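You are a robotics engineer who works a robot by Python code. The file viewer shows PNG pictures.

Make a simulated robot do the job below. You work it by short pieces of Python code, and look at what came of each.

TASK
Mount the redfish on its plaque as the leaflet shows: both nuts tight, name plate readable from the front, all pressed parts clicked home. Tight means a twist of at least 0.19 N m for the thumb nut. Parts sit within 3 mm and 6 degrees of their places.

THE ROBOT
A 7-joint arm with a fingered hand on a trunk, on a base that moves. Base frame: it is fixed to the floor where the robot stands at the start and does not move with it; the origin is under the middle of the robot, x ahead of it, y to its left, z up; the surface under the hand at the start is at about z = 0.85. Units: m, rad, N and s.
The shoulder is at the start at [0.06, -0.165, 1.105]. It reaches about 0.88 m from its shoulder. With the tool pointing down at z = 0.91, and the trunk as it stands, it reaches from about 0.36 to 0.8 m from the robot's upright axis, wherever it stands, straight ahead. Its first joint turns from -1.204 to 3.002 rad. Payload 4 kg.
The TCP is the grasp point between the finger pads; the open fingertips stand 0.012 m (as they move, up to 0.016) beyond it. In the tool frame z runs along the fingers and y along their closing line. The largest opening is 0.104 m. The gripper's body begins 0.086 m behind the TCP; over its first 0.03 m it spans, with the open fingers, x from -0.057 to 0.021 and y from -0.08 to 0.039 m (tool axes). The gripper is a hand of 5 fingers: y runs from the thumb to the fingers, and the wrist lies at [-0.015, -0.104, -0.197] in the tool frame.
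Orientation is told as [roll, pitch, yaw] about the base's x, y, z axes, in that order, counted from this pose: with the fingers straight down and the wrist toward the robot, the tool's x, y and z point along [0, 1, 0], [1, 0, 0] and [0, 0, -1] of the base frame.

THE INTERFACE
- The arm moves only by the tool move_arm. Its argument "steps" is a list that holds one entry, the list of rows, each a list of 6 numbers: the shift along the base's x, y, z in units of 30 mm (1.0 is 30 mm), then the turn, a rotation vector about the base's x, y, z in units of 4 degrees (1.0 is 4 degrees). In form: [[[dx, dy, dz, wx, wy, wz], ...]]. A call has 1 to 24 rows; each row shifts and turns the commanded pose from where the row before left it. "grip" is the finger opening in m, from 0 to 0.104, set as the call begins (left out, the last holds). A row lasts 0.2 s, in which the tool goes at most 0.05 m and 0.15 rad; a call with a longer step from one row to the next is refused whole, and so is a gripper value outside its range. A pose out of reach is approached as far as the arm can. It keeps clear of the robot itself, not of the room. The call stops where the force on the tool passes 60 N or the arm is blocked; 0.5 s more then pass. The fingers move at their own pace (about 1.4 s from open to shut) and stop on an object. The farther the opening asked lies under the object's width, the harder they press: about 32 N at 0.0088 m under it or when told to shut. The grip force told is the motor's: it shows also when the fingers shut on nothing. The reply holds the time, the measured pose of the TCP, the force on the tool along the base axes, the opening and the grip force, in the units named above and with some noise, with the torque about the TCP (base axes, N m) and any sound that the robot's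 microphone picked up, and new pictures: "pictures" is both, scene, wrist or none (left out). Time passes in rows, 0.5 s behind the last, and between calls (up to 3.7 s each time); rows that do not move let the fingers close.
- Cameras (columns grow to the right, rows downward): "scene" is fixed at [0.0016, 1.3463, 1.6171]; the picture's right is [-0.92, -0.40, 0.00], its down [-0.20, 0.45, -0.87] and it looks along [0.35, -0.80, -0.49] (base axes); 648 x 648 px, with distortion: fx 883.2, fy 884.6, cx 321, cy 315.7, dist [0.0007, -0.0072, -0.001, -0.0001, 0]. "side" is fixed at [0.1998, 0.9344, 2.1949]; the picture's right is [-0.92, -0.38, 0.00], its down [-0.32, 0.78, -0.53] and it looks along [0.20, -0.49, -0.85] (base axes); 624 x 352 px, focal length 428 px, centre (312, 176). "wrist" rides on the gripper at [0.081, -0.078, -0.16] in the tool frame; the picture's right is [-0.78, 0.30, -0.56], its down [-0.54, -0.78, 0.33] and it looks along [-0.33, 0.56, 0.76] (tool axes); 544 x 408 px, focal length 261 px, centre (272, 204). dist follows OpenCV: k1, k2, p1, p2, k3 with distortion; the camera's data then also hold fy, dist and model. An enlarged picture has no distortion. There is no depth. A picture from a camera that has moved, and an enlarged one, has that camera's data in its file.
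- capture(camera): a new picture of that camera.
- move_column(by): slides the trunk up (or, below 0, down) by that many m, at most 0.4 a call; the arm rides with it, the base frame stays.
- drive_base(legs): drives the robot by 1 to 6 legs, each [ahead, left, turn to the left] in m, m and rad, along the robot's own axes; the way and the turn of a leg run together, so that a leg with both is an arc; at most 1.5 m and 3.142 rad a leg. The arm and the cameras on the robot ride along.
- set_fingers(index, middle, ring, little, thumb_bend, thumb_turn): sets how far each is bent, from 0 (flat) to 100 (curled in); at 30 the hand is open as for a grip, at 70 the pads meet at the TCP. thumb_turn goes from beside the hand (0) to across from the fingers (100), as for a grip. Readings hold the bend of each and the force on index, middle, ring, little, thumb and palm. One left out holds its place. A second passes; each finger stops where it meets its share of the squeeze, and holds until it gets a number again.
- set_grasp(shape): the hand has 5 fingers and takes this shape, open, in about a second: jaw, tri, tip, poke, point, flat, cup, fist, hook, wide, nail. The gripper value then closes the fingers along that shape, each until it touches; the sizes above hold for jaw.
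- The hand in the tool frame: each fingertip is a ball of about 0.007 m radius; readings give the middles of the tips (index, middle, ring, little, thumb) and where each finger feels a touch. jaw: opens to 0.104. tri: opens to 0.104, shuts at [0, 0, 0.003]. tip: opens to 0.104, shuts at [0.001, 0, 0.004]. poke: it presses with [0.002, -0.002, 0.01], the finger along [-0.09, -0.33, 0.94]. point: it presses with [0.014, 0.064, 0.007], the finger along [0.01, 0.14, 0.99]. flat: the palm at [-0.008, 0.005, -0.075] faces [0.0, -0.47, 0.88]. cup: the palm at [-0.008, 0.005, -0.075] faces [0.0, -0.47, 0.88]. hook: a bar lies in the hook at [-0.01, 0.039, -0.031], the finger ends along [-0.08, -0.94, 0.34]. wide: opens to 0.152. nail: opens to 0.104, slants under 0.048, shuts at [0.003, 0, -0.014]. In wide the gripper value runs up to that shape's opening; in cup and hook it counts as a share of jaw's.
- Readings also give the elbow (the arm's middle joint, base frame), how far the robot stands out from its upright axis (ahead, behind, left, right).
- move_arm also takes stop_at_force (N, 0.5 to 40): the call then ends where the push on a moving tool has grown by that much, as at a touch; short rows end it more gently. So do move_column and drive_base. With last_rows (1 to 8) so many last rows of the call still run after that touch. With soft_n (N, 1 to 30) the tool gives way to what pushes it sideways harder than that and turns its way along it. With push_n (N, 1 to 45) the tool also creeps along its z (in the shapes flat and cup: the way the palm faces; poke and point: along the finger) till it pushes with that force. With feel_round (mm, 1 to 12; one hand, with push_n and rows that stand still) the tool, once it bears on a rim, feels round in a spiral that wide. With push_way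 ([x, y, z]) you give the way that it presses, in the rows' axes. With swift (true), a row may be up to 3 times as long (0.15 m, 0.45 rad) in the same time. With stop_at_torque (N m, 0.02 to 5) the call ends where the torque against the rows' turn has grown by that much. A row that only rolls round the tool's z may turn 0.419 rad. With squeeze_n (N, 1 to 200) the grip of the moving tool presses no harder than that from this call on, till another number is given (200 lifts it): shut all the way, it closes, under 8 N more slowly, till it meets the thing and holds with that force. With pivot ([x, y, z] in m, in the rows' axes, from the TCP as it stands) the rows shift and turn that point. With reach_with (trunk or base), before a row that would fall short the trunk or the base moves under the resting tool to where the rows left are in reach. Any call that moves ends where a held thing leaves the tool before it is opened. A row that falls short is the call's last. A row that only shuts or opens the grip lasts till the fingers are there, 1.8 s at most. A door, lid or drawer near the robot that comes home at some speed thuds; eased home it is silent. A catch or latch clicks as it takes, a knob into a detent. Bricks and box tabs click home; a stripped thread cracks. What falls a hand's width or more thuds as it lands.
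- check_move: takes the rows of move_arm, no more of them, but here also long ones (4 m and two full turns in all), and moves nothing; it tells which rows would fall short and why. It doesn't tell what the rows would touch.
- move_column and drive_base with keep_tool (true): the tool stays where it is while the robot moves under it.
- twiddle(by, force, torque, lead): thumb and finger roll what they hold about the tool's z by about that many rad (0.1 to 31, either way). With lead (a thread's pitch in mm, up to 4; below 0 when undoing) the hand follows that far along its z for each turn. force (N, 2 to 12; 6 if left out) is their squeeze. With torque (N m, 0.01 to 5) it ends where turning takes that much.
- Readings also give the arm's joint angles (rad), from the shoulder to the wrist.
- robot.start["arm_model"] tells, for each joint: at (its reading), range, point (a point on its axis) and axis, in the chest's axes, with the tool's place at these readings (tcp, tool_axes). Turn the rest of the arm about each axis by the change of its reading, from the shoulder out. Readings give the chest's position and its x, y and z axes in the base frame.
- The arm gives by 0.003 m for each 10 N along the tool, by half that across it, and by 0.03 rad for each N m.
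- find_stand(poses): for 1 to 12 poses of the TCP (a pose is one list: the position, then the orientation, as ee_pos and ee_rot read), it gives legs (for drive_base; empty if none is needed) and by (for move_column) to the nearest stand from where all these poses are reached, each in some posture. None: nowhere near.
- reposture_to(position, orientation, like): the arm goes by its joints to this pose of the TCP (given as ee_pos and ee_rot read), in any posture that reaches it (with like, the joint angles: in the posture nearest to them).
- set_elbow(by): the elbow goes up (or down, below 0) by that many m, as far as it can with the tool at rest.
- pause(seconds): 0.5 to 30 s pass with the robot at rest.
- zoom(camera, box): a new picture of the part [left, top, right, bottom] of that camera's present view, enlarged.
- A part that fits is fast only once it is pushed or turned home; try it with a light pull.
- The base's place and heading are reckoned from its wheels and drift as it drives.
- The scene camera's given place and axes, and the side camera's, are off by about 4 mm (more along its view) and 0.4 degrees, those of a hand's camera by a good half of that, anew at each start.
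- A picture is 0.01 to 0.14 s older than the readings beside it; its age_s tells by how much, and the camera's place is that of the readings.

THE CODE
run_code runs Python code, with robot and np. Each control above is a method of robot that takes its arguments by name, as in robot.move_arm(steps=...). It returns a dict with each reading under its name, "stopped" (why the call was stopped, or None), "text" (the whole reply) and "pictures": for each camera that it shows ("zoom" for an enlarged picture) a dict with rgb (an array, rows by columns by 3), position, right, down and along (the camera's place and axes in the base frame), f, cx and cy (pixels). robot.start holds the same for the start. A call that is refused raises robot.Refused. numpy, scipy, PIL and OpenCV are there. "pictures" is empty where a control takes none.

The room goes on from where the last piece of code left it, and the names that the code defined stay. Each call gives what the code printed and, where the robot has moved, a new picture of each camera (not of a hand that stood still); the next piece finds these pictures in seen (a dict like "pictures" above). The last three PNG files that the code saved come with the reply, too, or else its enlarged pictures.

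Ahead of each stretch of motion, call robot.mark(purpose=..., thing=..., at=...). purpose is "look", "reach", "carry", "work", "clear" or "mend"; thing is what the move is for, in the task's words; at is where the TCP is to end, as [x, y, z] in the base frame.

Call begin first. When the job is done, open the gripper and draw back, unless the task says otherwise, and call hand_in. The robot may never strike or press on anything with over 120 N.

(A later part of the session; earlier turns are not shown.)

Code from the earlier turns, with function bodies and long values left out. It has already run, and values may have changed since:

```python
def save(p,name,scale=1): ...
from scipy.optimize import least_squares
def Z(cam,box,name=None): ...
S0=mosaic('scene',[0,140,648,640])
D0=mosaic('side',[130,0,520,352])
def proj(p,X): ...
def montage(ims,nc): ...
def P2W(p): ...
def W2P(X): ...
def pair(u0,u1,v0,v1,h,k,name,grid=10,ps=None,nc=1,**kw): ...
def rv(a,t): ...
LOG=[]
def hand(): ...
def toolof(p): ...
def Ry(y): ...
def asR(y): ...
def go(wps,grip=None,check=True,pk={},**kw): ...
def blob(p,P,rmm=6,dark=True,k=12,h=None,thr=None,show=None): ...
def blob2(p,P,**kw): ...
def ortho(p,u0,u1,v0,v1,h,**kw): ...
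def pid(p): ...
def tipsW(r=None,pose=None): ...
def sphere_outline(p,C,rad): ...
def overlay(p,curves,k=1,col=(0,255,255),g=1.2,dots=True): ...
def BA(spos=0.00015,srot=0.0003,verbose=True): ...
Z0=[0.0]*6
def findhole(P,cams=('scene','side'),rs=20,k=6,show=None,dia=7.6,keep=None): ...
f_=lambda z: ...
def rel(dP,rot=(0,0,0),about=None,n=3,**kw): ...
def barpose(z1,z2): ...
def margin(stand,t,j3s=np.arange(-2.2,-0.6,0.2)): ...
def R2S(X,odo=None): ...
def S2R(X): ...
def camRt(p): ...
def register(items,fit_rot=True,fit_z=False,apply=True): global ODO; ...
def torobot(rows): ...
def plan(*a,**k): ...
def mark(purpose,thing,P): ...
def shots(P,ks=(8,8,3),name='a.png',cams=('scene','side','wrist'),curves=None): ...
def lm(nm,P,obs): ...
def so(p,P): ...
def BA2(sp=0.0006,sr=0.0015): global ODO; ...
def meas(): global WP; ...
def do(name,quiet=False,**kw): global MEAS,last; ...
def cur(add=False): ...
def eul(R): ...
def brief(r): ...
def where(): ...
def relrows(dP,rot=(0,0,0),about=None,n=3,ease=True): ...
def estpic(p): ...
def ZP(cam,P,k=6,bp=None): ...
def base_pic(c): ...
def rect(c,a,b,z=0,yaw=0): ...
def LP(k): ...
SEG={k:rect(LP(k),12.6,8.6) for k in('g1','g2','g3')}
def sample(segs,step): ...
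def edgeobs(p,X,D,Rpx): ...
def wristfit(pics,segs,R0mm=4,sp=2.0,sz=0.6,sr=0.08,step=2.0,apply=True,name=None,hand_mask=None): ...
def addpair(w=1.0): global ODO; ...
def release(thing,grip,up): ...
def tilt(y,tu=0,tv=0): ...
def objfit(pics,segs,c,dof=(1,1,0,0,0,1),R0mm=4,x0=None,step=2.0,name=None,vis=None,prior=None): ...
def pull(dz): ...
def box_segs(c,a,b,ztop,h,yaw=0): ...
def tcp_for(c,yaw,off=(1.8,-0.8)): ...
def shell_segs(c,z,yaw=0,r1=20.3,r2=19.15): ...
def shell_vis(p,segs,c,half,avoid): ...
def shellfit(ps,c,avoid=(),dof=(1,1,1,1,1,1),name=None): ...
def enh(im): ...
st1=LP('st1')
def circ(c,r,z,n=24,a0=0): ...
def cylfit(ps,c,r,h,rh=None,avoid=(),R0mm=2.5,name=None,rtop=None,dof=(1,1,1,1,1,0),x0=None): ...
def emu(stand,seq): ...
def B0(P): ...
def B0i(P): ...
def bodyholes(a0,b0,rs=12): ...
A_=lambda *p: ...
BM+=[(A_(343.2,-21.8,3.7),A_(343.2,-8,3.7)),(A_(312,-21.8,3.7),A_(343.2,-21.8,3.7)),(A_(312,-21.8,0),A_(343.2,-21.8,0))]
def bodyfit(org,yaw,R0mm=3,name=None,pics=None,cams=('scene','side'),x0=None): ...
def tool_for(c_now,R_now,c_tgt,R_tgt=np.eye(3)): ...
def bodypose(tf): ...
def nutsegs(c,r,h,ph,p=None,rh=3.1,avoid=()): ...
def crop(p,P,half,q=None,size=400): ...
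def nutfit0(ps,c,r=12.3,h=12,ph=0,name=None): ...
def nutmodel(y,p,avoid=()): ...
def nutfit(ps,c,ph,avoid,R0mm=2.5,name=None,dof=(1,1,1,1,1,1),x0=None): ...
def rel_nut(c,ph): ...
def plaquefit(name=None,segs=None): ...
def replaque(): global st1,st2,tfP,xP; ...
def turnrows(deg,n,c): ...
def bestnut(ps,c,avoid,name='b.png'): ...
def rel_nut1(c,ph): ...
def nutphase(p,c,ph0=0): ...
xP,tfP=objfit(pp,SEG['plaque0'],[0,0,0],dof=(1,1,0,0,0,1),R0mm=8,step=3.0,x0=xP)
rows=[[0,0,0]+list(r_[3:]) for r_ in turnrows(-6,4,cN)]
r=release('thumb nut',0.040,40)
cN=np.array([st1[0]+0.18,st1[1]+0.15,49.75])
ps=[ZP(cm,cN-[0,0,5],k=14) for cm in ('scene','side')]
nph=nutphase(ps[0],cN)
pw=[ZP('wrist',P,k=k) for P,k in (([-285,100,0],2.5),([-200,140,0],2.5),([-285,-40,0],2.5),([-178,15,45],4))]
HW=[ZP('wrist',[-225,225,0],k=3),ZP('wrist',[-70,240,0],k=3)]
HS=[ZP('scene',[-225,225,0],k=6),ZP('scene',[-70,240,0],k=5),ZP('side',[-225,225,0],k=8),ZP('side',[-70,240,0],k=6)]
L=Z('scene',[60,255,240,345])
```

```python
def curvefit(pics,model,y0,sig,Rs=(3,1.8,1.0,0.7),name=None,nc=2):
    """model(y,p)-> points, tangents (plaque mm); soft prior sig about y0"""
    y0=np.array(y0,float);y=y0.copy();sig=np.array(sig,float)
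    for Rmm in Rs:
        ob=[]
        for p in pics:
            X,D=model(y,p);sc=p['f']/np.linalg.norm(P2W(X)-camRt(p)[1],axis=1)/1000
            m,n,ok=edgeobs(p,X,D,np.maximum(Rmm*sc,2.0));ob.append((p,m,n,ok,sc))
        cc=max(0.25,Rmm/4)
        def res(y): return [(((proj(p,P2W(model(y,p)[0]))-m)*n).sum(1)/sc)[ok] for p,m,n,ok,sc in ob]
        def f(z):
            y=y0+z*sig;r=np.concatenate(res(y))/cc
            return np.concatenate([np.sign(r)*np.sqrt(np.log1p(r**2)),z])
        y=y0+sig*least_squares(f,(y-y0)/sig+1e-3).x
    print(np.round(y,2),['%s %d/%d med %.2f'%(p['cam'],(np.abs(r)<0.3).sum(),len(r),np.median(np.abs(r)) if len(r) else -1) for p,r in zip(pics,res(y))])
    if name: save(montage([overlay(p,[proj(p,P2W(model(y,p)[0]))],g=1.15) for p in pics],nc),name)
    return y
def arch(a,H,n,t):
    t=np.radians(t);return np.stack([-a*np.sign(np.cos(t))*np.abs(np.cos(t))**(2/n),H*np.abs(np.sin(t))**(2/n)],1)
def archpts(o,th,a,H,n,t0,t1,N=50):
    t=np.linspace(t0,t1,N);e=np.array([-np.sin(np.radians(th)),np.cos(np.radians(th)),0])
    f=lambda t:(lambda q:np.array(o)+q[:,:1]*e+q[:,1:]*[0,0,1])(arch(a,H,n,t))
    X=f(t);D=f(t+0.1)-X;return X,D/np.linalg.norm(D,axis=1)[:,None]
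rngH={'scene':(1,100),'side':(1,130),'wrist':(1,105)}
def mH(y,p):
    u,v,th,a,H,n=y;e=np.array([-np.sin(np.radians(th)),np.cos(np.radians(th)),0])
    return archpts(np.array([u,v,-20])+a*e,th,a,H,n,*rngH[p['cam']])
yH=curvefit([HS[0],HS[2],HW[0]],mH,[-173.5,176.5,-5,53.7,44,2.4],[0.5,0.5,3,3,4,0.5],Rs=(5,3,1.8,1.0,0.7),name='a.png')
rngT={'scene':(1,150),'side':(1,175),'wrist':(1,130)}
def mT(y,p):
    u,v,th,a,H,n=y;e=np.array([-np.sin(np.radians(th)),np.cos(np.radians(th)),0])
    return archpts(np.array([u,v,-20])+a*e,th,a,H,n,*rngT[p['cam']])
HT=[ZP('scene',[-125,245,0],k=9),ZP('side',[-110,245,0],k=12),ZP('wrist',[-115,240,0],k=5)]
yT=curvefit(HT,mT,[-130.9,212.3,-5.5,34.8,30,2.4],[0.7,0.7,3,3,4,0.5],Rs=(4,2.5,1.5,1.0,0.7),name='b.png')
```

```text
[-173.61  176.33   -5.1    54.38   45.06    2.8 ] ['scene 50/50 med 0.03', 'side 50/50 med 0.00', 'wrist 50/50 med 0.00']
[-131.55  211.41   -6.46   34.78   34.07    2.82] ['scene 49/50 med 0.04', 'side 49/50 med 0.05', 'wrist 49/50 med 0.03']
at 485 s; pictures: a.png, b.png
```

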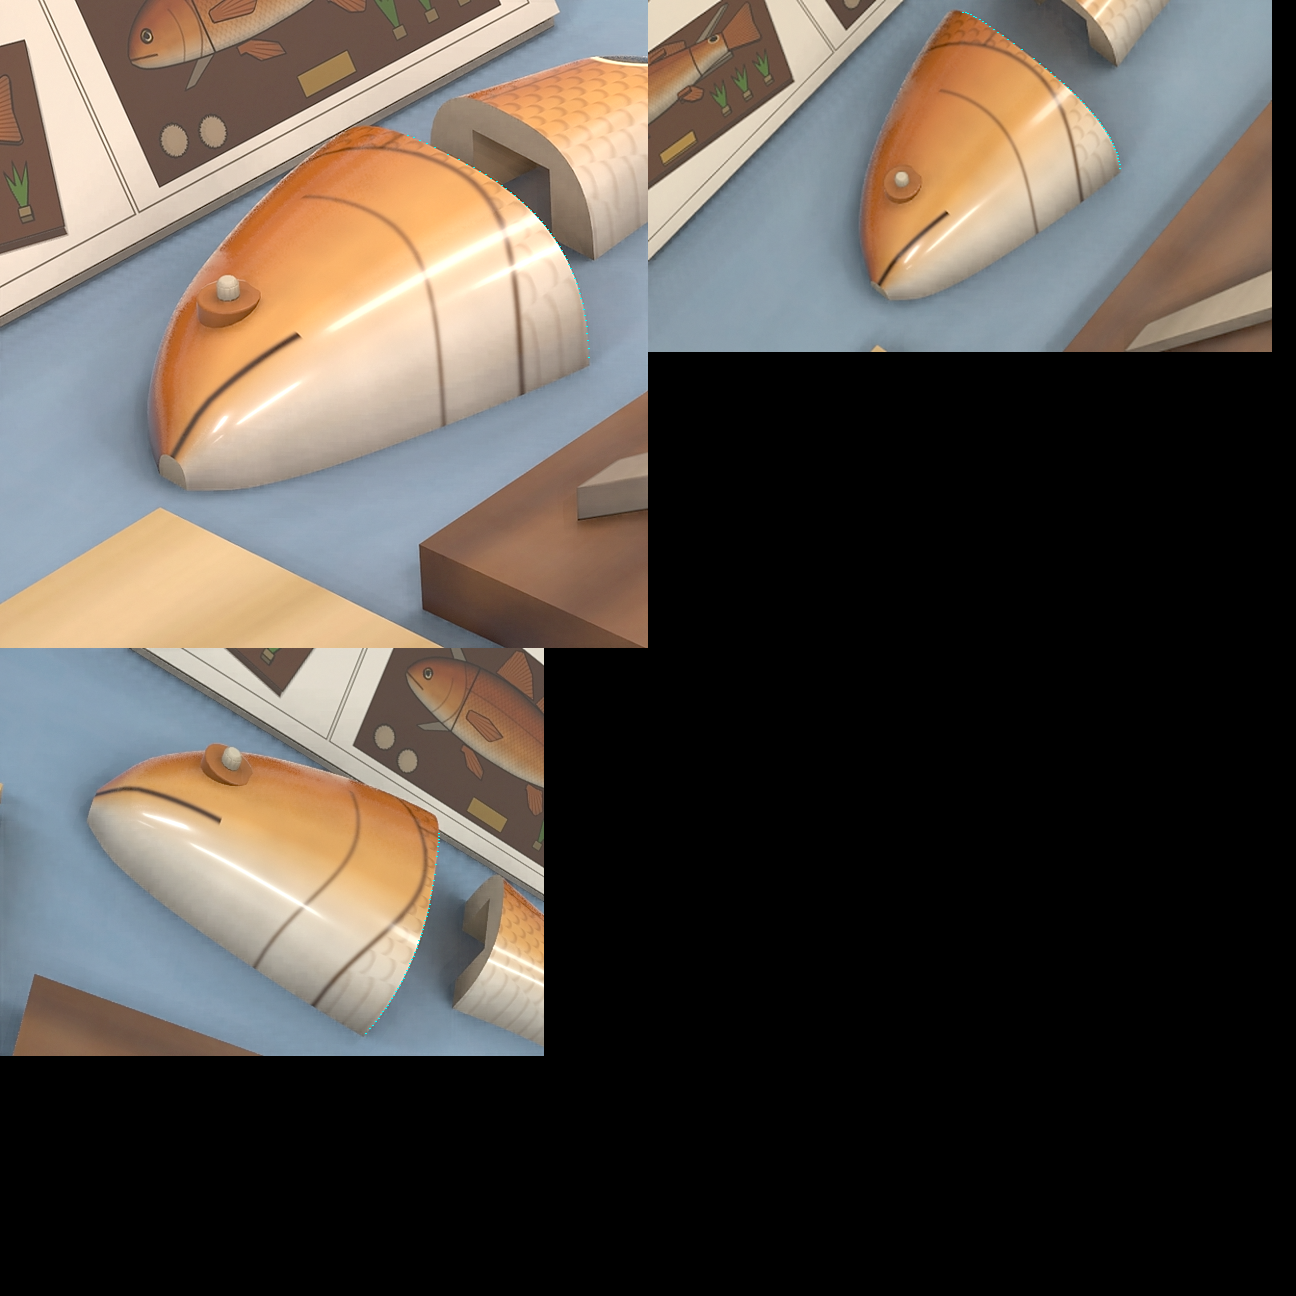

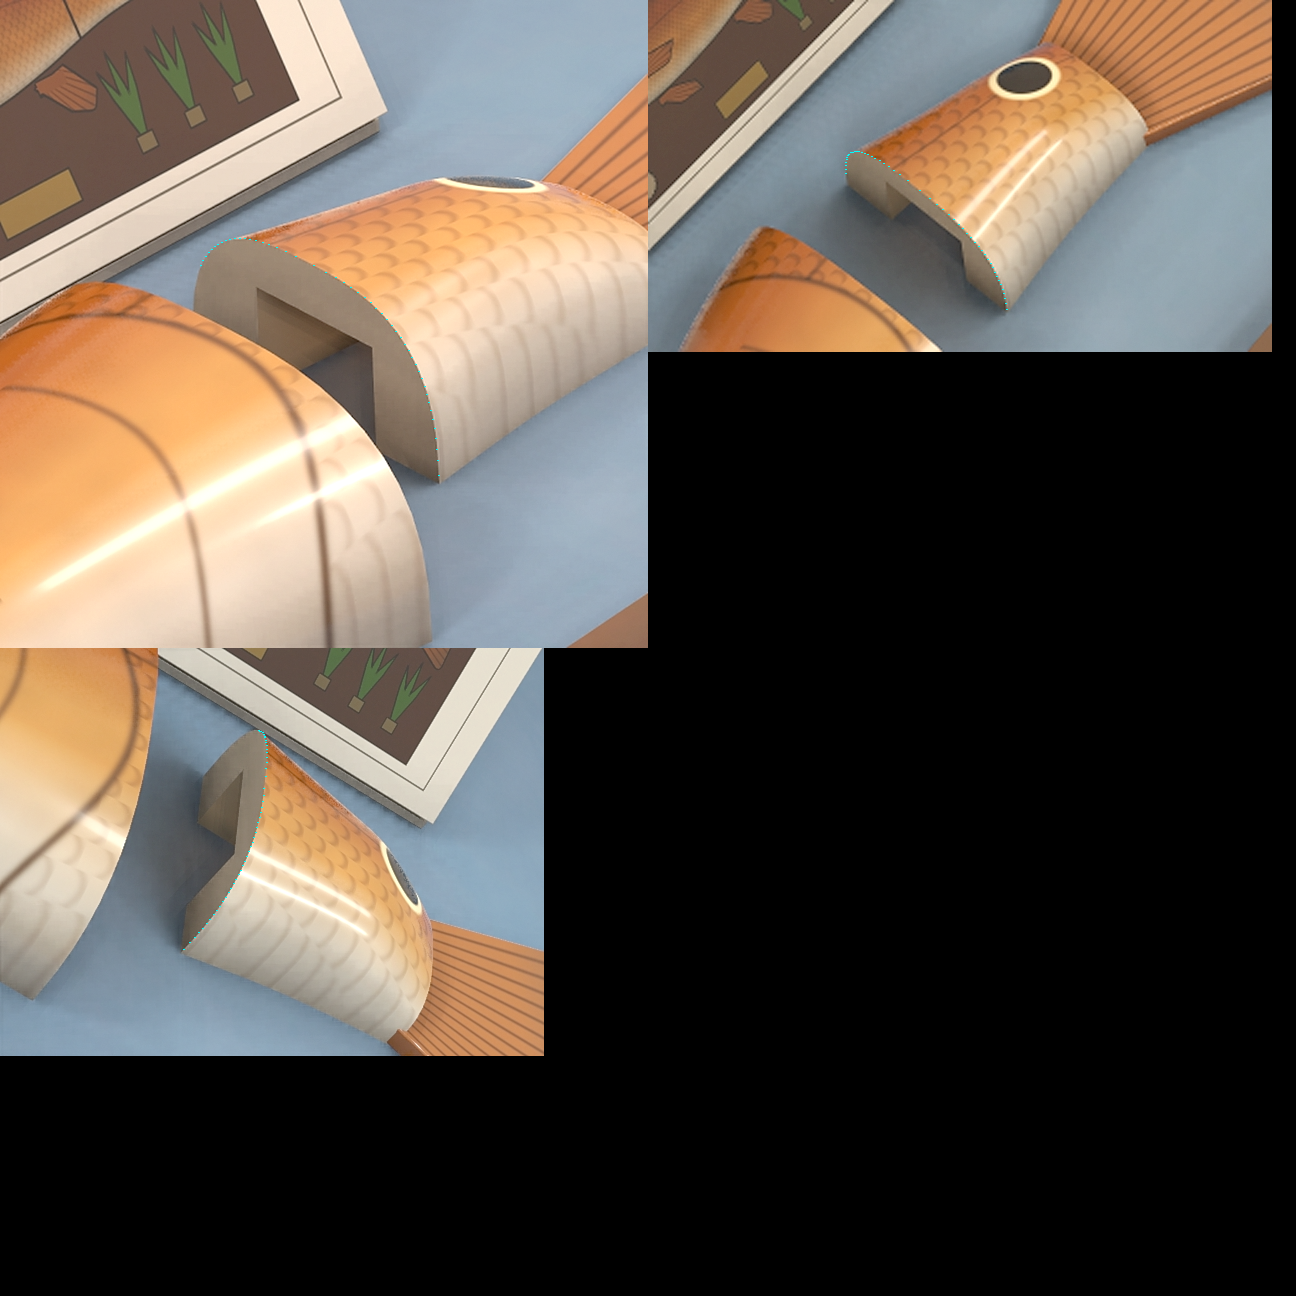

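```python
def frame(o,th):
    R=rv([0,0,1],np.radians(th));return (lambda P:np.array(o,float)+np.asarray(P,float)@R.T)
def surf(pn,pf,pH,x,t,n=2.8):
    yn,yf,H=np.polyval(pn,x/100),np.polyval(pf,x/100),np.polyval(pH,x/100);t=np.radians(t)
    return np.stack(np.broadcast_arrays(x,(yn+yf)/2-(yf-yn)/2*np.sign(np.cos(t))*np.abs(np.cos(t))**(2/n),H*np.abs(np.sin(t))**(2/n)),-1)
def silh(pn,pf,pH,xs,cam,t0=60,t1=179):
    ts=np.linspace(t0,t1,240);X=surf(pn,pf,pH,xs[:,None],ts[None]);Dx=surf(pn,pf,pH,xs[:,None]+0.2,ts[None])-X;Dt=surf(pn,pf,pH,xs[:,None],ts[None]+0.2)-X
    N=np.cross(Dx,Dt);g=(N*(cam-X)).sum(-1)/np.linalg.norm(N,axis=-1);out=[]
    for i in range(len(xs)):
        j=np.where(np.sign(g[i,:-1])!=np.sign(g[i,1:]))[0]
        t=ts[j[0]]+(ts[1]-ts[0])*g[i,j[0]]/(g[i,j[0]]-g[i,j[0]+1]) if len(j) else t1
        out.append(surf(pn,pf,pH,xs[i],t))
    return np.array(out)
def tang(X):
    D=np.gradient(X,axis=0);return D/np.linalg.norm(D,axis=1)[:,None]
def shapemodel(o,th,a,H,xs):
    F=frame(o,th);R=rv([0,0,1],np.radians(th))
    def m(y,p):
        pn,pf,pH=np.r_[y[0:3],0],np.r_[y[3:6],2*a],np.r_[y[6:9],H];cam=(W2P(camRt(p)[1])-o)@R
        A=F(surf(pn,pf,pH,xs,0.0));B=F(silh(pn,pf,pH,xs,cam))
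        return np.r_[A,B],np.r_[tang(A),tang(B)]
    return m
oH=np.array([yH[0],yH[1],-20]);xsH=np.linspace(-85,-3,36)
sH=curvefit([HS[0],HS[2],HW[0]],shapemodel(oH,yH[2],yH[3],yH[4],xsH),[0,14,-8,0,-30,15,0,-12,6],[15,15,10,25,25,15,15,15,10],Rs=(6,4,2.5,1.5,0.8),name='a.png')
pnH,pfH,pHH=np.r_[sH[0:3],0],np.r_[sH[3:6],2*yH[3]],np.r_[sH[6:9],yH[4]]
for x_ in (0,-10,-20,-30,-40,-50,-60,-80): print(x_,[round(float(np.polyval(p_,x_/100)),1) for p_ in (pnH,pfH,pHH)],'slopes',[round(float(np.degrees(np.arctan(np.polyval(np.polyder(p_),x_/100)/100))),1) for p_ in (pnH,pfH)])
oT=np.array([yT[0],yT[1],-20]);xsT=np.linspace(3,66,30)
HT2=[ZP('scene',[-95,245,0],k=8),ZP('side',[-95,245,0],k=12),HT[2]]
sT=curvefit(HT2,shapemodel(oT,yT[2],yT[3],yT[4],xsT),[0,-10,22,0,10,-22,0,0,-8],[25,15,10,25,25,15,15,15,10],Rs=(5,3,2,1.2,0.8),name='b.png')
pnT,pfT,pHT=np.r_[sT[0:3],0],np.r_[sT[3:6],2*yT[3]],np.r_[sT[6:9],yT[4]]
for x_ in (0,10,20,30,40,50,60,70): print(x_,[round(float(np.polyval(p_,x_/100)),1) for p_ in (pnT,pfT,pHT)],'slopes',[round(float(np.degrees(np.arctan(np.polyval(np.polyder(p_),x_/100)/100))),1) for p_ in (pnT,pfT)])
```

```text
[ -0.08   9.42  -9.48  20.83  -5.13  24.44 -25.14 -37.58  -5.54] ['scene 63/72 med 0.05', 'side 59/72 med 0.11', 'wrist 67/72 med 0.02']
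0 [0.0, 108.8, 45.1] slopes [-5.4, 13.7]
-10 [1.0, 106.2, 45.3] slopes [-6.5, 14.6]
-20 [2.3, 103.5, 44.9] slopes [-7.6, 16.2]
-30 [3.7, 100.4, 44.0] slopes [-8.6, 18.3]
-40 [5.3, 96.8, 42.9] slopes [-9.7, 21.1]
-50 [7.1, 92.6, 41.6] slopes [-10.7, 24.3]
-60 [9.1, 87.7, 40.3] slopes [-11.8, 28.0]
-80 [13.7, 75.3, 38.3] slopes [-13.9, 36.0]
[ -0.06 -12.67  23.27 -54.3   61.89 -39.59 -47.49   9.97  -2.34] ['scene 55/60 med 0.10', 'side 56/60 med 0.04', 'wrist 54/60 med 0.11']
0 [0.0, 69.6, 34.1] slopes [13.1, -21.6]
10 [2.2, 66.2, 33.9] slopes [11.7, -16.1]
20 [4.1, 63.7, 33.6] slopes [10.3, -12.0]
30 [5.8, 61.8, 33.0] slopes [8.9, -9.7]
40 [7.3, 60.1, 31.7] slopes [7.5, -9.2]
50 [8.5, 58.4, 29.5] slopes [6.0, -10.4]
60 [9.4, 56.4, 26.0] slopes [4.6, -13.5]
70 [10.1, 53.5, 21.0] slopes [3.1, -18.1]
at 485 s; pictures: a.png, b.png
```

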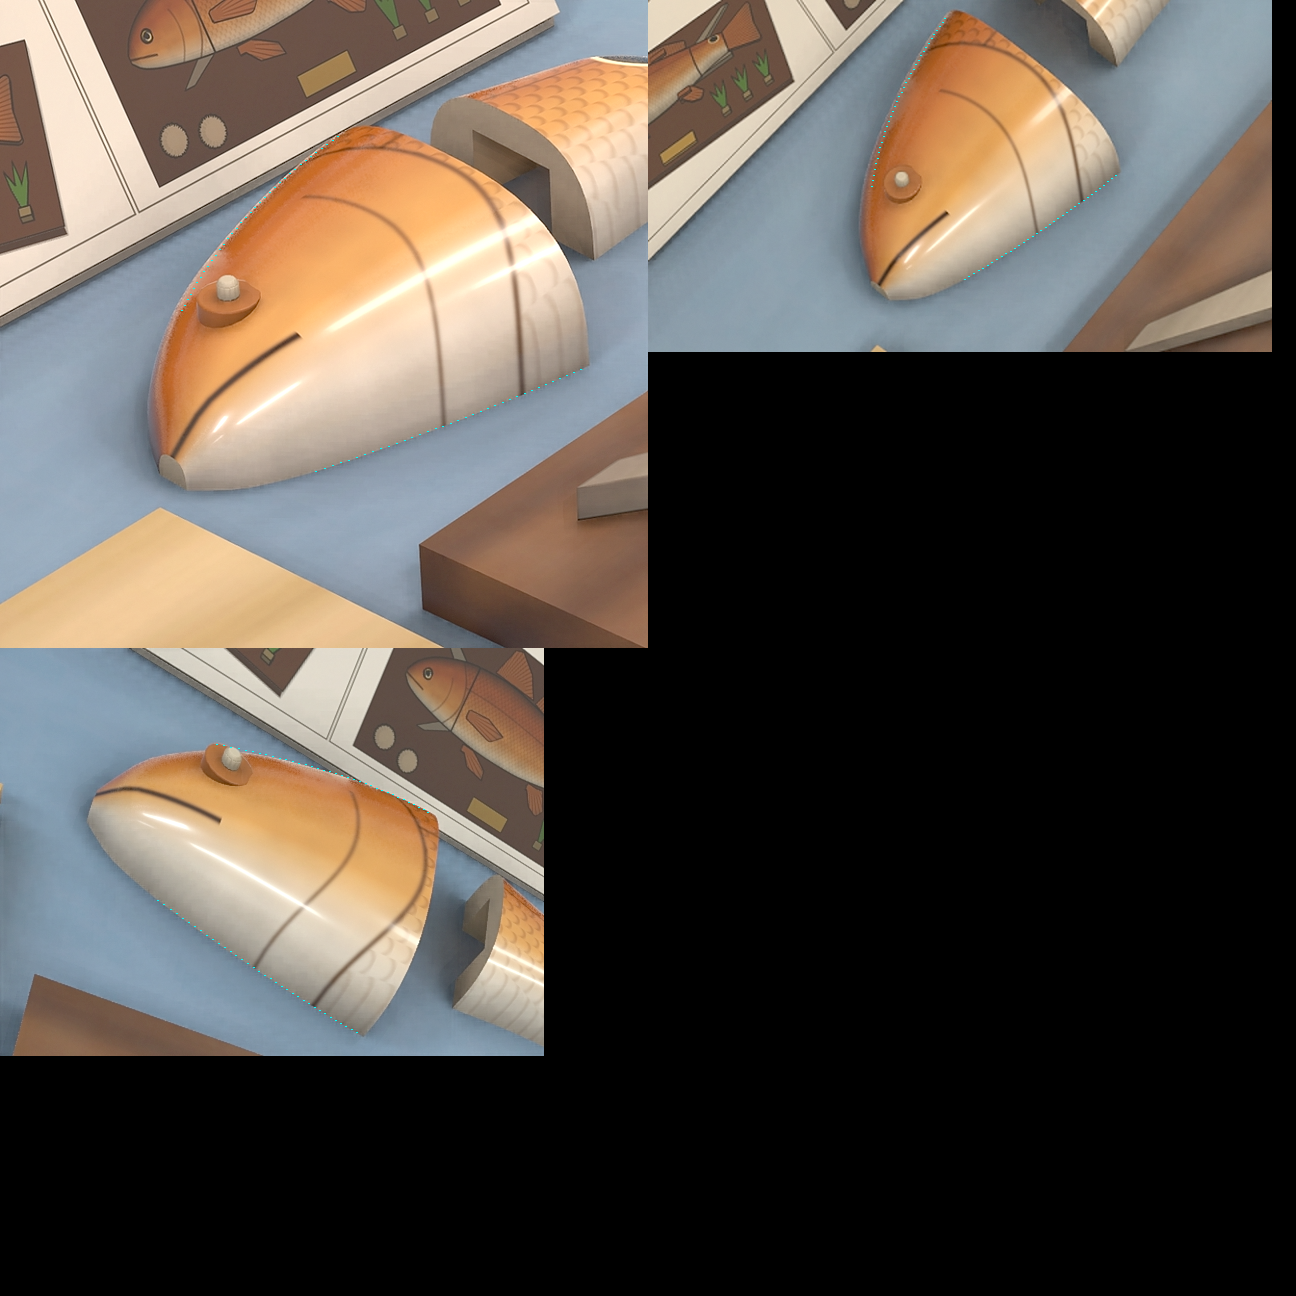

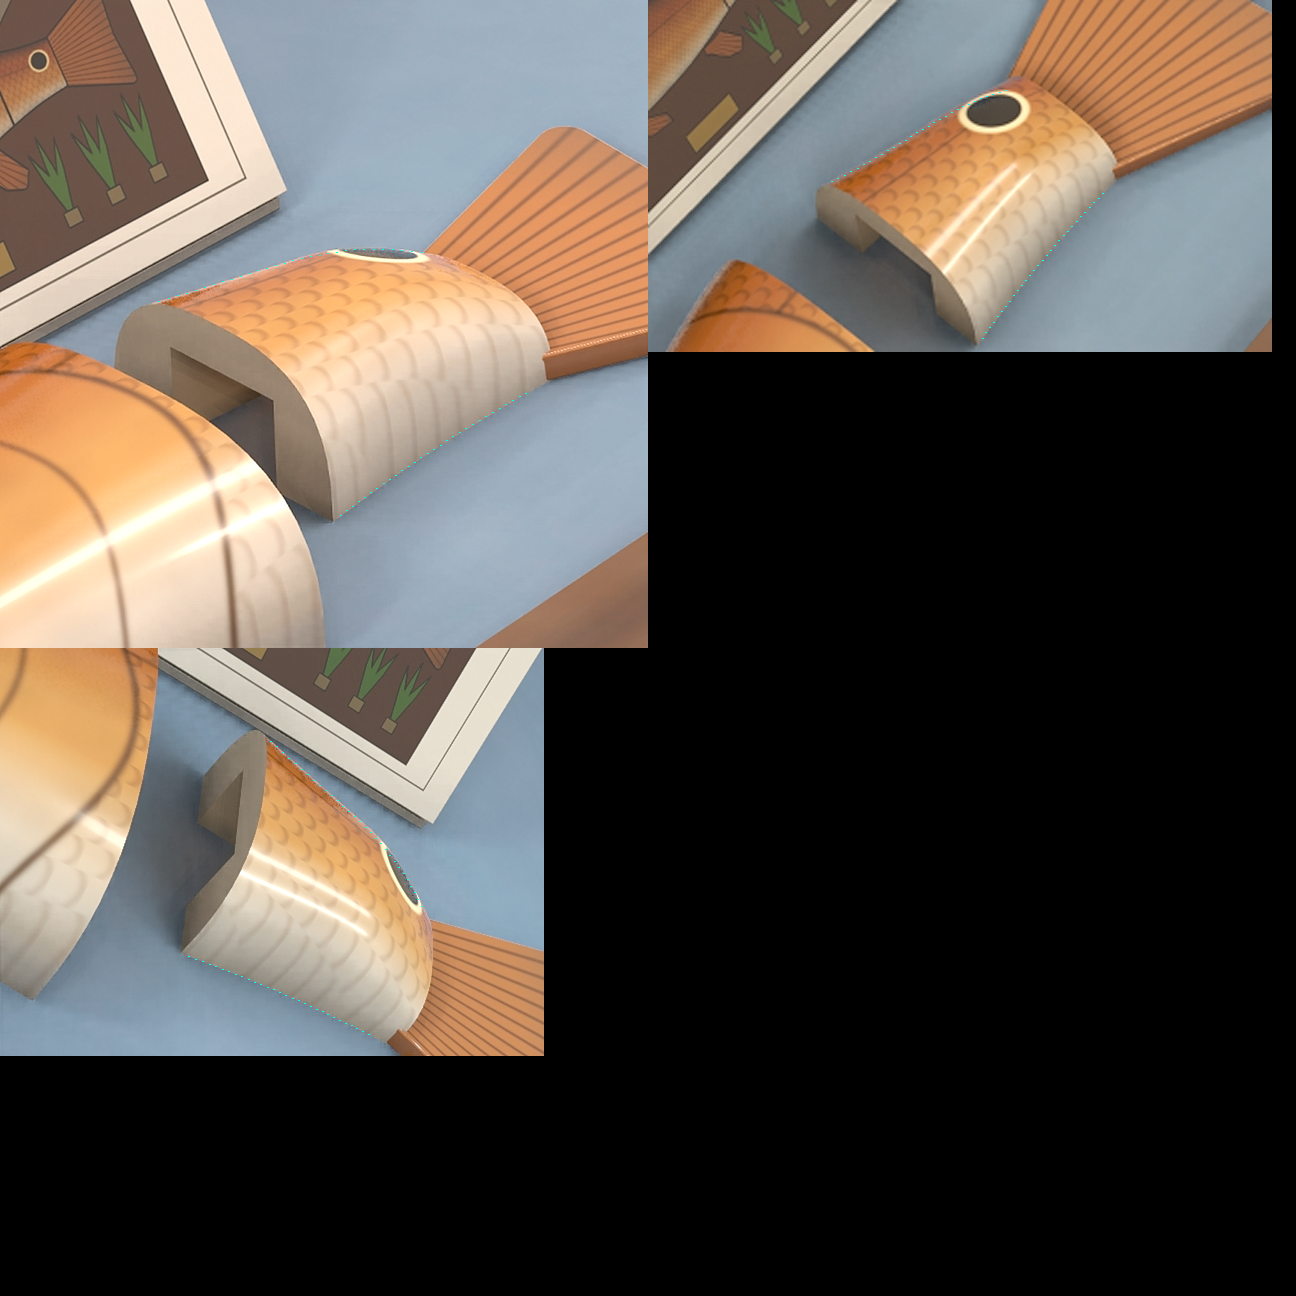

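```python
pair(-300,40,190,350,-20,2.2,'a.png',ps=[D0,S0],nc=1,grid=20)
def contacts(o,th,pn,pf,pH,xr,xT,yT_,psi,zT,tips):
    xs=np.arange(*xr,0.5);ts=np.linspace(0,180,181);S=surf(pn,pf,pH,xs[:,None],ts[None]).reshape(-1,3)
    ex=-np.array([np.cos(np.radians(psi)),np.sin(np.radians(psi)),0]);ey=np.array([-np.sin(np.radians(psi)),np.cos(np.radians(psi)),0]);out=[]
    for tx,tz,sg in tips:
        for y in np.arange(75,5,-0.25):
            c=np.array([xT,yT_,zT-tz])+ex*tx+ey*y*sg
            if np.linalg.norm(S-c,axis=1).min()<7: out.append((round(y*sg,1),np.round(c,0).tolist()));break
        else: out.append(None)
    return out
TIPS=[(6.7,2,1),(-10.9,3.5,1),(-27.9,0,1),(-43.1,-19,1),(0.3,1.5,-1)]
print(contacts(oH,yH[2],pnH,pfH,pHH,(-90,0),-40,49,14,13.5,TIPS))
print(contacts(oT,yT[2],pnT,pfT,pHT,(0,73),33,33.7,2,13.5,TIPS))
for n,kw,r_ in LOG:
    if r_.get('shape') in('wide','jaw'): print(r_['shape'],r_['gripper_width'],np.round(np.array(r_['fingertips'])*1000,0).tolist(),r_['finger forces'])
```

```text
[(np.float64(50.0), [-59.0, 96.0, 12.0]), (np.float64(53.0), [-42.0, 103.0, 10.0]), (np.float64(54.2), [-26.0, 108.0, 14.0]), (np.float64(48.5), [-10.0, 106.0, 32.0]), (np.float64(-53.8), [-27.0, -3.0, 12.0])]
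[(np.float64(35.8), [25.0, 69.0, 12.0]), (np.float64(32.2), [43.0, 66.0, 10.0]), (np.float64(27.8), [60.0, 62.0, 14.0]), None, (np.float64(-33.8), [34.0, -0.0, 12.0])]
jaw 0.1037 [[6.0, 58.0, 3.0], [-12.0, 59.0, 4.0], [-28.0, 60.0, 0.0], [-43.0, 56.0, -19.0], [0.0, -59.0, 2.0]] [0.0, 0.0, 0.0, 0.1, 0.0, 0.0]
jaw 0.0611 [[6.0, 38.0, 4.0], [-12.0, 38.0, 3.0], [-27.0, 39.0, -1.0], [-42.0, 39.0, -12.0], [0.0, -38.0, 3.0]] [0.0, 0.0, 0.0, 0.0, 0.0, 0.0]
jaw 0.0611 [[6.0, 38.0, 4.0], [-12.0, 38.0, 3.0], [-27.0, 39.0, -1.0], [-42.0, 39.0, -12.0], [0.0, -38.0, 3.0]] [0.0, 0.0, 0.0, 0.0, 0.1, 0.0]
jaw 0.0311 [[4.0, 24.0, 4.0], [-13.0, 23.0, 3.0], [-28.0, 23.0, -1.0], [-42.0, 21.0, -12.0], [1.0, -25.0, 3.0]] [14.1, 7.4, 3.5, 0.1, 24.9, 0.1]
jaw 0.0305 [[7.0, 24.0, 4.0], [-10.0, 23.0, 4.0], [-28.0, 23.0, -0.0], [-42.0, 21.0, -12.0], [-0.0, -25.0, 3.0]] [14.0, 9.0, 3.9, 0.1, 26.9, 0.0]
jaw 0.0305 [[7.0, 24.0, 4.0], [-10.0, 23.0, 4.0], [-28.0, 23.0, -0.0], [-42.0, 21.0, -12.0], [-0.0, -25.0, 3.0]] [14.0, 9.0, 4.0, 0.0, 26.9, 0.0]
jaw 0.03 [[5.0, 23.0, 4.0], [-10.0, 23.0, 4.0], [-28.0, 23.0, -0.0], [-42.0, 21.0, -12.0], [-0.0, -25.0, 3.0]] [14.6, 8.7, 3.6, 0.1, 26.9, 0.1]
jaw 0.0601 [[6.0, 37.0, 4.0], [-11.0, 40.0, 4.0], [-28.0, 36.0, -0.0], [-44.0, 39.0, -12.0], [0.0, -37.0, 2.0]] [0.1, 2.7, 0.0, 0.0, 0.0, 0.0]
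jaw 0.0573 [[6.0, 37.0, 4.0], [-11.0, 37.0, 4.0], [-28.0, 36.0, -0.0], [-44.0, 39.0, -12.0], [0.0, -37.0, 2.0]] [0.0, 0.1, 0.1, 0.0, 0.0, 0.0]
jaw 0.0573 [[6.0, 37.0, 4.0], [-11.0, 37.0, 4.0], [-28.0, 36.0, -0.0], [-44.0, 39.0, -12.0], [0.0, -37.0, 2.0]] [0.0, 0.0, 0.1, 0.0, 0.0, 0.1]
wide 0.147 [[4.0, 79.0, -12.0], [-11.0, 78.0, -11.0], [-29.0, 72.0, -10.0], [-46.0, 70.0, -29.0], [-1.0, -81.0, -13.0]] [0.0, 0.1, 0.1, 0.1, 0.0, 0.0]
wide 0.1522 [[6.0, 82.0, -14.0], [-11.0, 83.0, -13.0], [-28.0, 84.0, -16.0], [-45.0, 78.0, -39.0], [2.0, -84.0, -15.0]] [0.0, 0.0, 0.0, 0.0, 0.1, 0.0]
wide 0.1522 [[6.0, 82.0, -14.0], [-11.0, 83.0, -13.0], [-28.0, 84.0, -16.0], [-45.0, 78.0, -39.0], [2.0, -84.0, -15.0]] [0.0, 0.0, 0.1, 0.0, 0.0, 0.0]
wide 0.1381 [[6.0, 75.0, -8.0], [-11.0, 77.0, -7.0], [-28.0, 77.0, -11.0], [-44.0, 72.0, -30.0], [-0.0, -77.0, -9.0]] [0.0, 0.0, 0.0, 0.0, 0.1, 0.0]
wide 0.1023 [[7.0, 64.0, -1.0], [-11.0, 63.0, 2.0], [-28.0, 62.0, 0.0], [-44.0, 55.0, -18.0], [-0.0, -60.0, 1.0]] [14.4, 11.4, 5.9, 0.5, 35.9, 0.0]
wide 0.1029 [[7.0, 64.0, -1.0], [-11.0, 63.0, 2.0], [-28.0, 60.0, -1.0], [-43.0, 57.0, -20.0], [1.0, -60.0, 1.0]] [15.1, 11.1, 6.3, 0.0, 32.9, 0.1]
wide 0.1028 [[7.0, 64.0, -1.0], [-11.0, 64.0, 4.0], [-28.0, 61.0, 0.0], [-43.0, 57.0, -20.0], [0.0, -59.0, 0.0]] [14.5, 11.2, 7.1, 0.0, 32.6, 0.0]
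wide 0.1028 [[7.0, 64.0, -1.0], [-11.0, 64.0, 4.0], [-28.0, 61.0, 0.0], [-43.0, 57.0, -20.0], [0.0, -59.0, 0.0]] [14.7, 11.2, 7.2, 0.0, 32.5, 0.0]
wide 0.1028 [[7.0, 64.0, -1.0], [-11.0, 64.0, 4.0], [-28.0, 61.0, -0.0], [-43.0, 57.0, -20.0], [0.0, -60.0, 1.0]] [14.5, 11.1, 7.0, 0.0, 33.9, 0.1]
wide 0.1382 [[7.0, 76.0, -8.0], [-10.0, 77.0, -7.0], [-28.0, 76.0, -11.0], [-44.0, 72.0, -32.0], [-0.0, -77.0, -8.0]] [0.0, 0.0, 0.0, 0.1, 0.0, 0.1]
wide 0.1378 [[7.0, 76.0, -8.0], [-11.0, 76.0, -7.0], [-28.0, 78.0, -11.0], [-44.0, 72.0, -32.0], [-0.0, -77.0, -8.0]] [0.0, 0.0, 0.0, 0.0, 0.0, 0.0]
at 485 s; pictures: a.png
```

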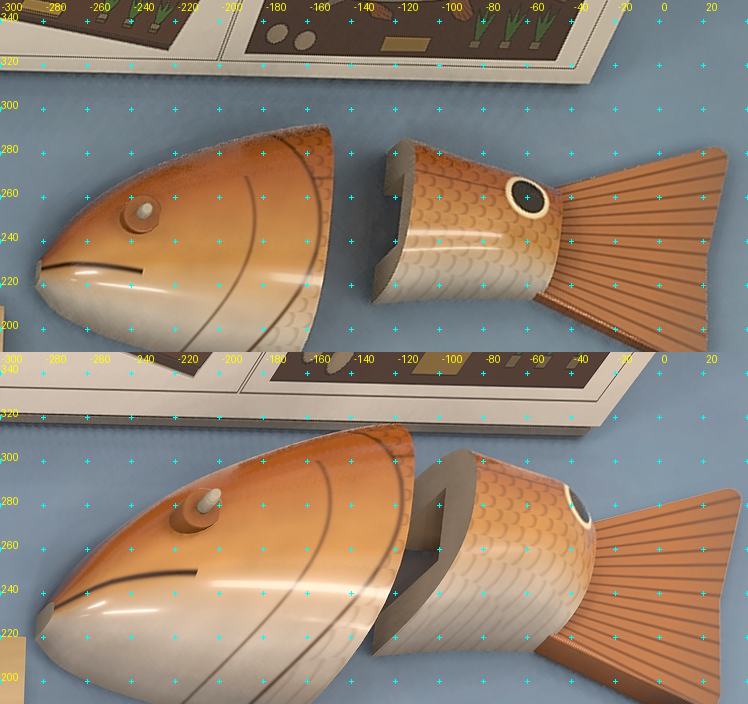

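```python
print(where())
```

```text
(array([-178.2693,   14.8059,   50.1403]), array([[ 0.5624,  0.8269,  0.0029],
       [ 0.8269, -0.5624, -0.0069],
       [-0.0041,  0.0062, -1.    ]]))
at 485 s; pictures: none, as the robot has not moved
```

```python
print(rngH,rngT,yH,oH,yT,oT)
a=robot.capture(camera='scene')['pictures']['scene']['rgb']; b=robot.capture(camera='side')['pictures']['side']['rgb']
save(a,'a.png');save(b,'b.png')
```

```text
{'scene': (1, 100), 'side': (1, 130), 'wrist': (1, 105)} {'scene': (1, 150), 'side': (1, 175), 'wrist': (1, 130)} [-173.6134  176.3349   -5.0984   54.3785   45.0648    2.8019] [-173.6134  176.3349  -20.    ] [-131.547   211.4072   -6.4596   34.7762   34.0683    2.8211] [-131.547   211.4072  -20.    ]
at 485 s; pictures: a.png, b.png
```

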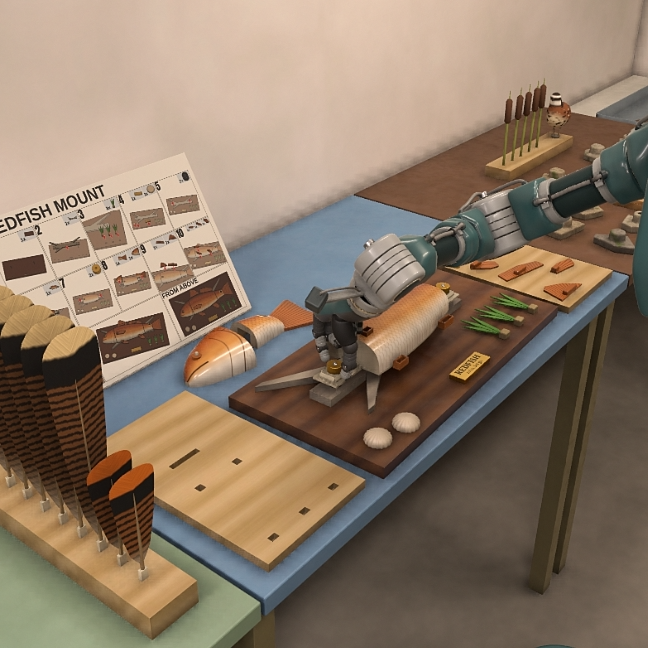

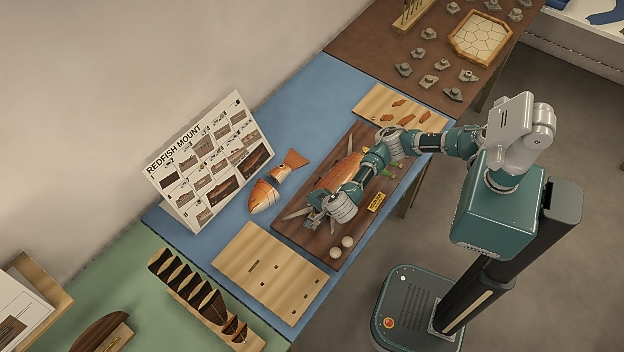

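```python
FH=frame(oH,yH[2]);gH=FH([-40,48,13.5]);print(gH)
P,_=where()
wps=[(P[0],P[1],100,-18),(gH[0],gH[1],100,9),(gH[0],gH[1],48,9)]
rows=plan(wps,rad=[30,45]);print(len(rows));print(robot.check_move(steps=[rows])['text'])
hand()
```

```text
[-209.1896  227.6996   -6.5   ]
11
every row is in reach
fingertips at the last pose, as now bent (base frame): [[0.679, 0.305, 0.914], [0.646, 0.298, 0.966], [0.642, 0.282, 0.975], [0.64, 0.271, 0.981], [0.623, 0.309, 0.915]]
bend [54.0, 93.0, 96.0, 97.0, 53.0, 100.0] forces [0.0, 0.0, 0.1, 0.0, 0.0, 0.1] 
tips [[0.0, 27.3, 4.5], [-8.9, -3.7, -47.8], [-25.2, -7.6, -56.9], [-36.5, -8.3, -62.8], [0.0, -28.4, 3.5]] 
q [0.96, 0.173, -1.333, 1.726, 0.342, -1.984, 1.813] elbow [0.2738, 0.0634, 1.0686] chest [-0.0609, 0.2699, 1.2601]
at 485 s; pictures: scene, wrist, side
```

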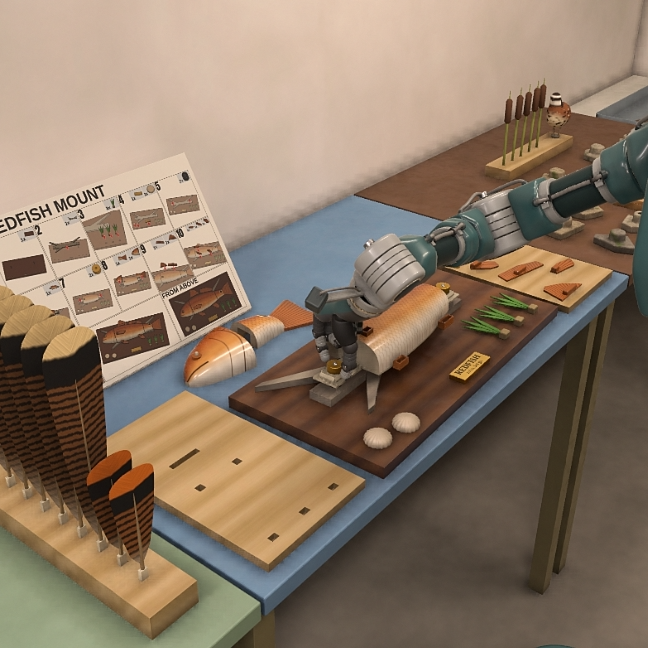

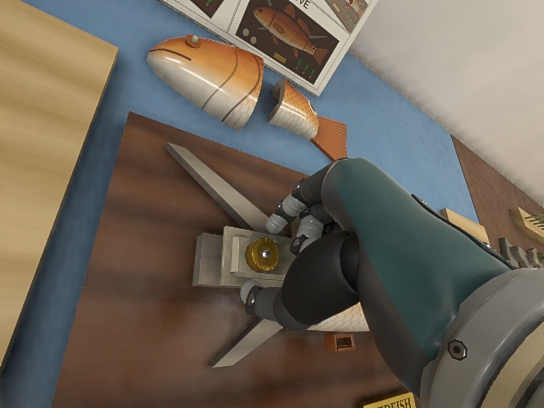

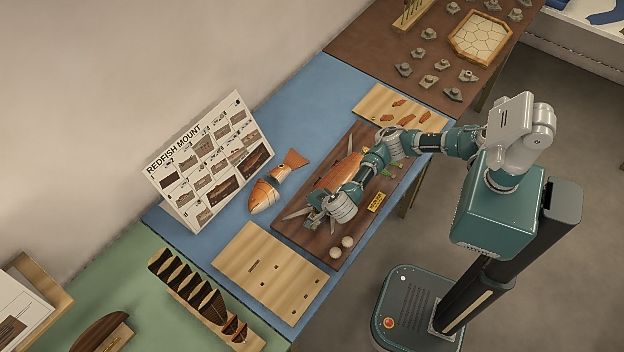

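```python
mark('reach','head',gH)
r=go(wps,pk=dict(rad=[30,45]))
r=do('set_grasp',shape='wide');hand()
WP=robot.capture(camera='wrist')['pictures']['wrist'];WP['cam']='wrist'
print(WP.keys())
save(WP['rgb'],'a.png')
```

```text
11 rows
t=487.6 P=[-209.   226.9   48. ] yaw,tU,tV=[ 8.75 -0.01  0.24] F=[-0.7  0.4  0.7] M=[0. 0. 0.] w=41.8 ff=0.1 stop=None
t=488.5 P=[-208.8  226.8   47.9] yaw,tU,tV=[ 8.71 -0.02  0.27] F=[-0.2  0.7  0.4] M=[ 0.03 -0.    0.  ] w=150.0 ff=0.0 stop=None
bend [15.0, 19.0, 19.0, 14.0, 0.0, 100.0] forces [0.1, 0.0, 0.0, 0.0, 0.0, 0.0] 
tips [[6.2, 80.4, -13.2], [-11.7, 77.7, -9.8], [-30.5, 75.7, -11.7], [-45.8, 69.2, -28.6], [-0.9, -81.7, -12.6]] 
q [1.232, 0.14, -1.41, 1.004, 0.667, -1.121, 1.08] elbow [0.3147, 0.0739, 1.1494] chest [-0.0607, 0.2703, 1.2613]
dict_keys(['position', 'right', 'down', 'along', 'f', 'cx', 'cy', 'age_s', 'rgb', 'cam'])
at 489 s; pictures: scene, wrist, side, a.png
```

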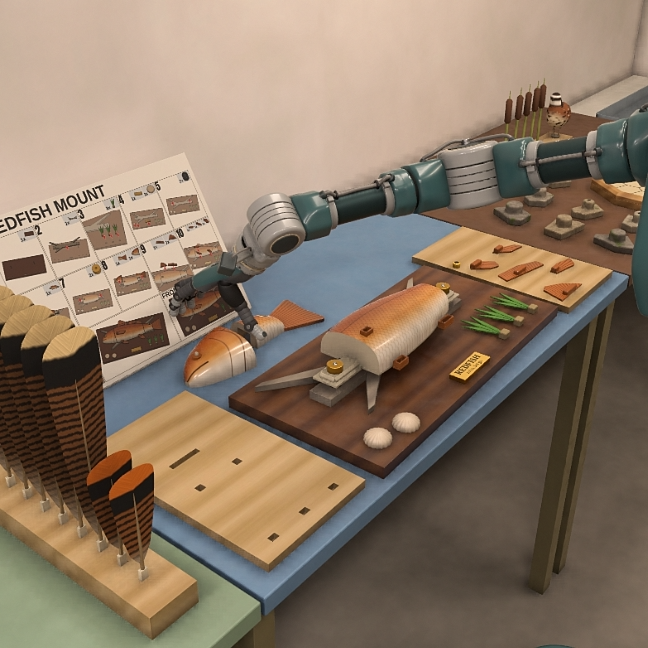

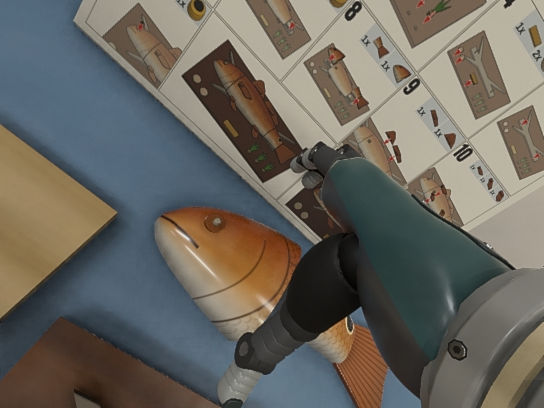

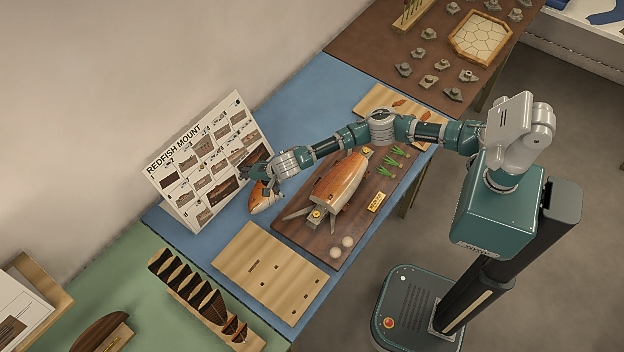

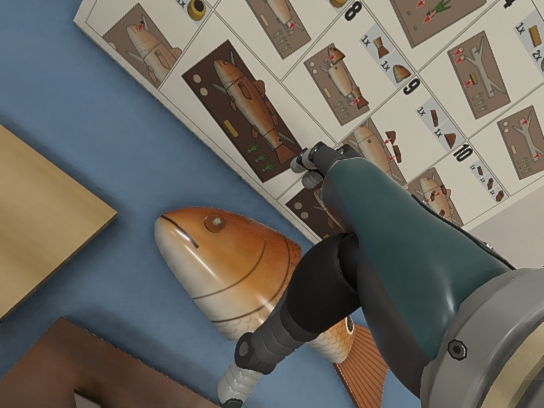

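```python
WP=estpic(WP)
print(SEG['trayL'],SEG['plaque'])
cor=tfP([-275,150,0]) if False else None
pw=[ZP('wrist',SEG['plaque'][3][0] if np.array(SEG['plaque'][3][0])[0]<0 else SEG['plaque'][3][1],k=2.5),ZP('wrist',[-240,225,0],k=2.5)]
x=wristfit(pw[:1],[SEG['plaque'][0],SEG['plaque'][3]],3,1.5,name='a.png',apply=False)
# overlay head model
xs=np.arange(-95,-2,1.0)
def headcurves(p,o=oH,th=yH[2]):
    F=frame(o,th);R=rv([0,0,1],np.radians(th));cam=(W2P(camRt(p)[1])-o)@R
    return [proj(p,P2W(F(surf(pnH,pfH,pHH,xs,0.0)))),proj(p,P2W(F(silh(pnH,pfH,pHH,xs,cam))))]
save(overlay(pw[1],headcurves(pw[1]),k=1.5),'b.png')
h1,h2,xB,tfB=bodyfit(st1*[1,1,0]+[0,0,28],0.6,name='c.png')
```

```text
[(array([-507.8181, -134.1574,   -6.0796]), array([-311.604, -135.824,   -6.125])), (array([-311.604, -135.824,   -6.125]), array([-308.2294,  204.0122,   -6.0868])), (array([-308.2294,  204.0122,   -6.0868]), array([-504.4435,  205.6788,   -6.0414])), (array([-504.4435,  205.6788,   -6.0414]), array([-507.8181, -134.1574,   -6.0796]))] [(array([-286.4248,  133.5148,   -0.0384]), array([-282.5419, -146.2757,    0.0193])), (array([-282.5419, -146.2757,    0.0193]), array([ 287.9403, -138.4858,    0.0164])), (array([ 287.9403, -138.4858,    0.0164]), array([284.0048, 141.3613,   0.0027])), (array([284.0048, 141.3613,   0.0027]), array([-286.4248,  133.5148,   -0.0384]))]
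wristfit d= [ 0.21 -0.86  0.   -0.   -0.    0.  ] n=18 inl=18 med=0.00 mm
objfit [-0.62  0.27 -0.11  0.01 -0.    0.05] ['scene n=459 inl=435 med=0.10', 'scene n=267 inl=258 med=0.10', 'side n=446 inl=305 med=0.19', 'side n=258 inl=199 med=0.14']
bottom of holes [-178.39   15.38   27.88] [142.79  19.    27.9 ] yaw 0.65
at 489 s; pictures: a.png, b.png, c.png
```

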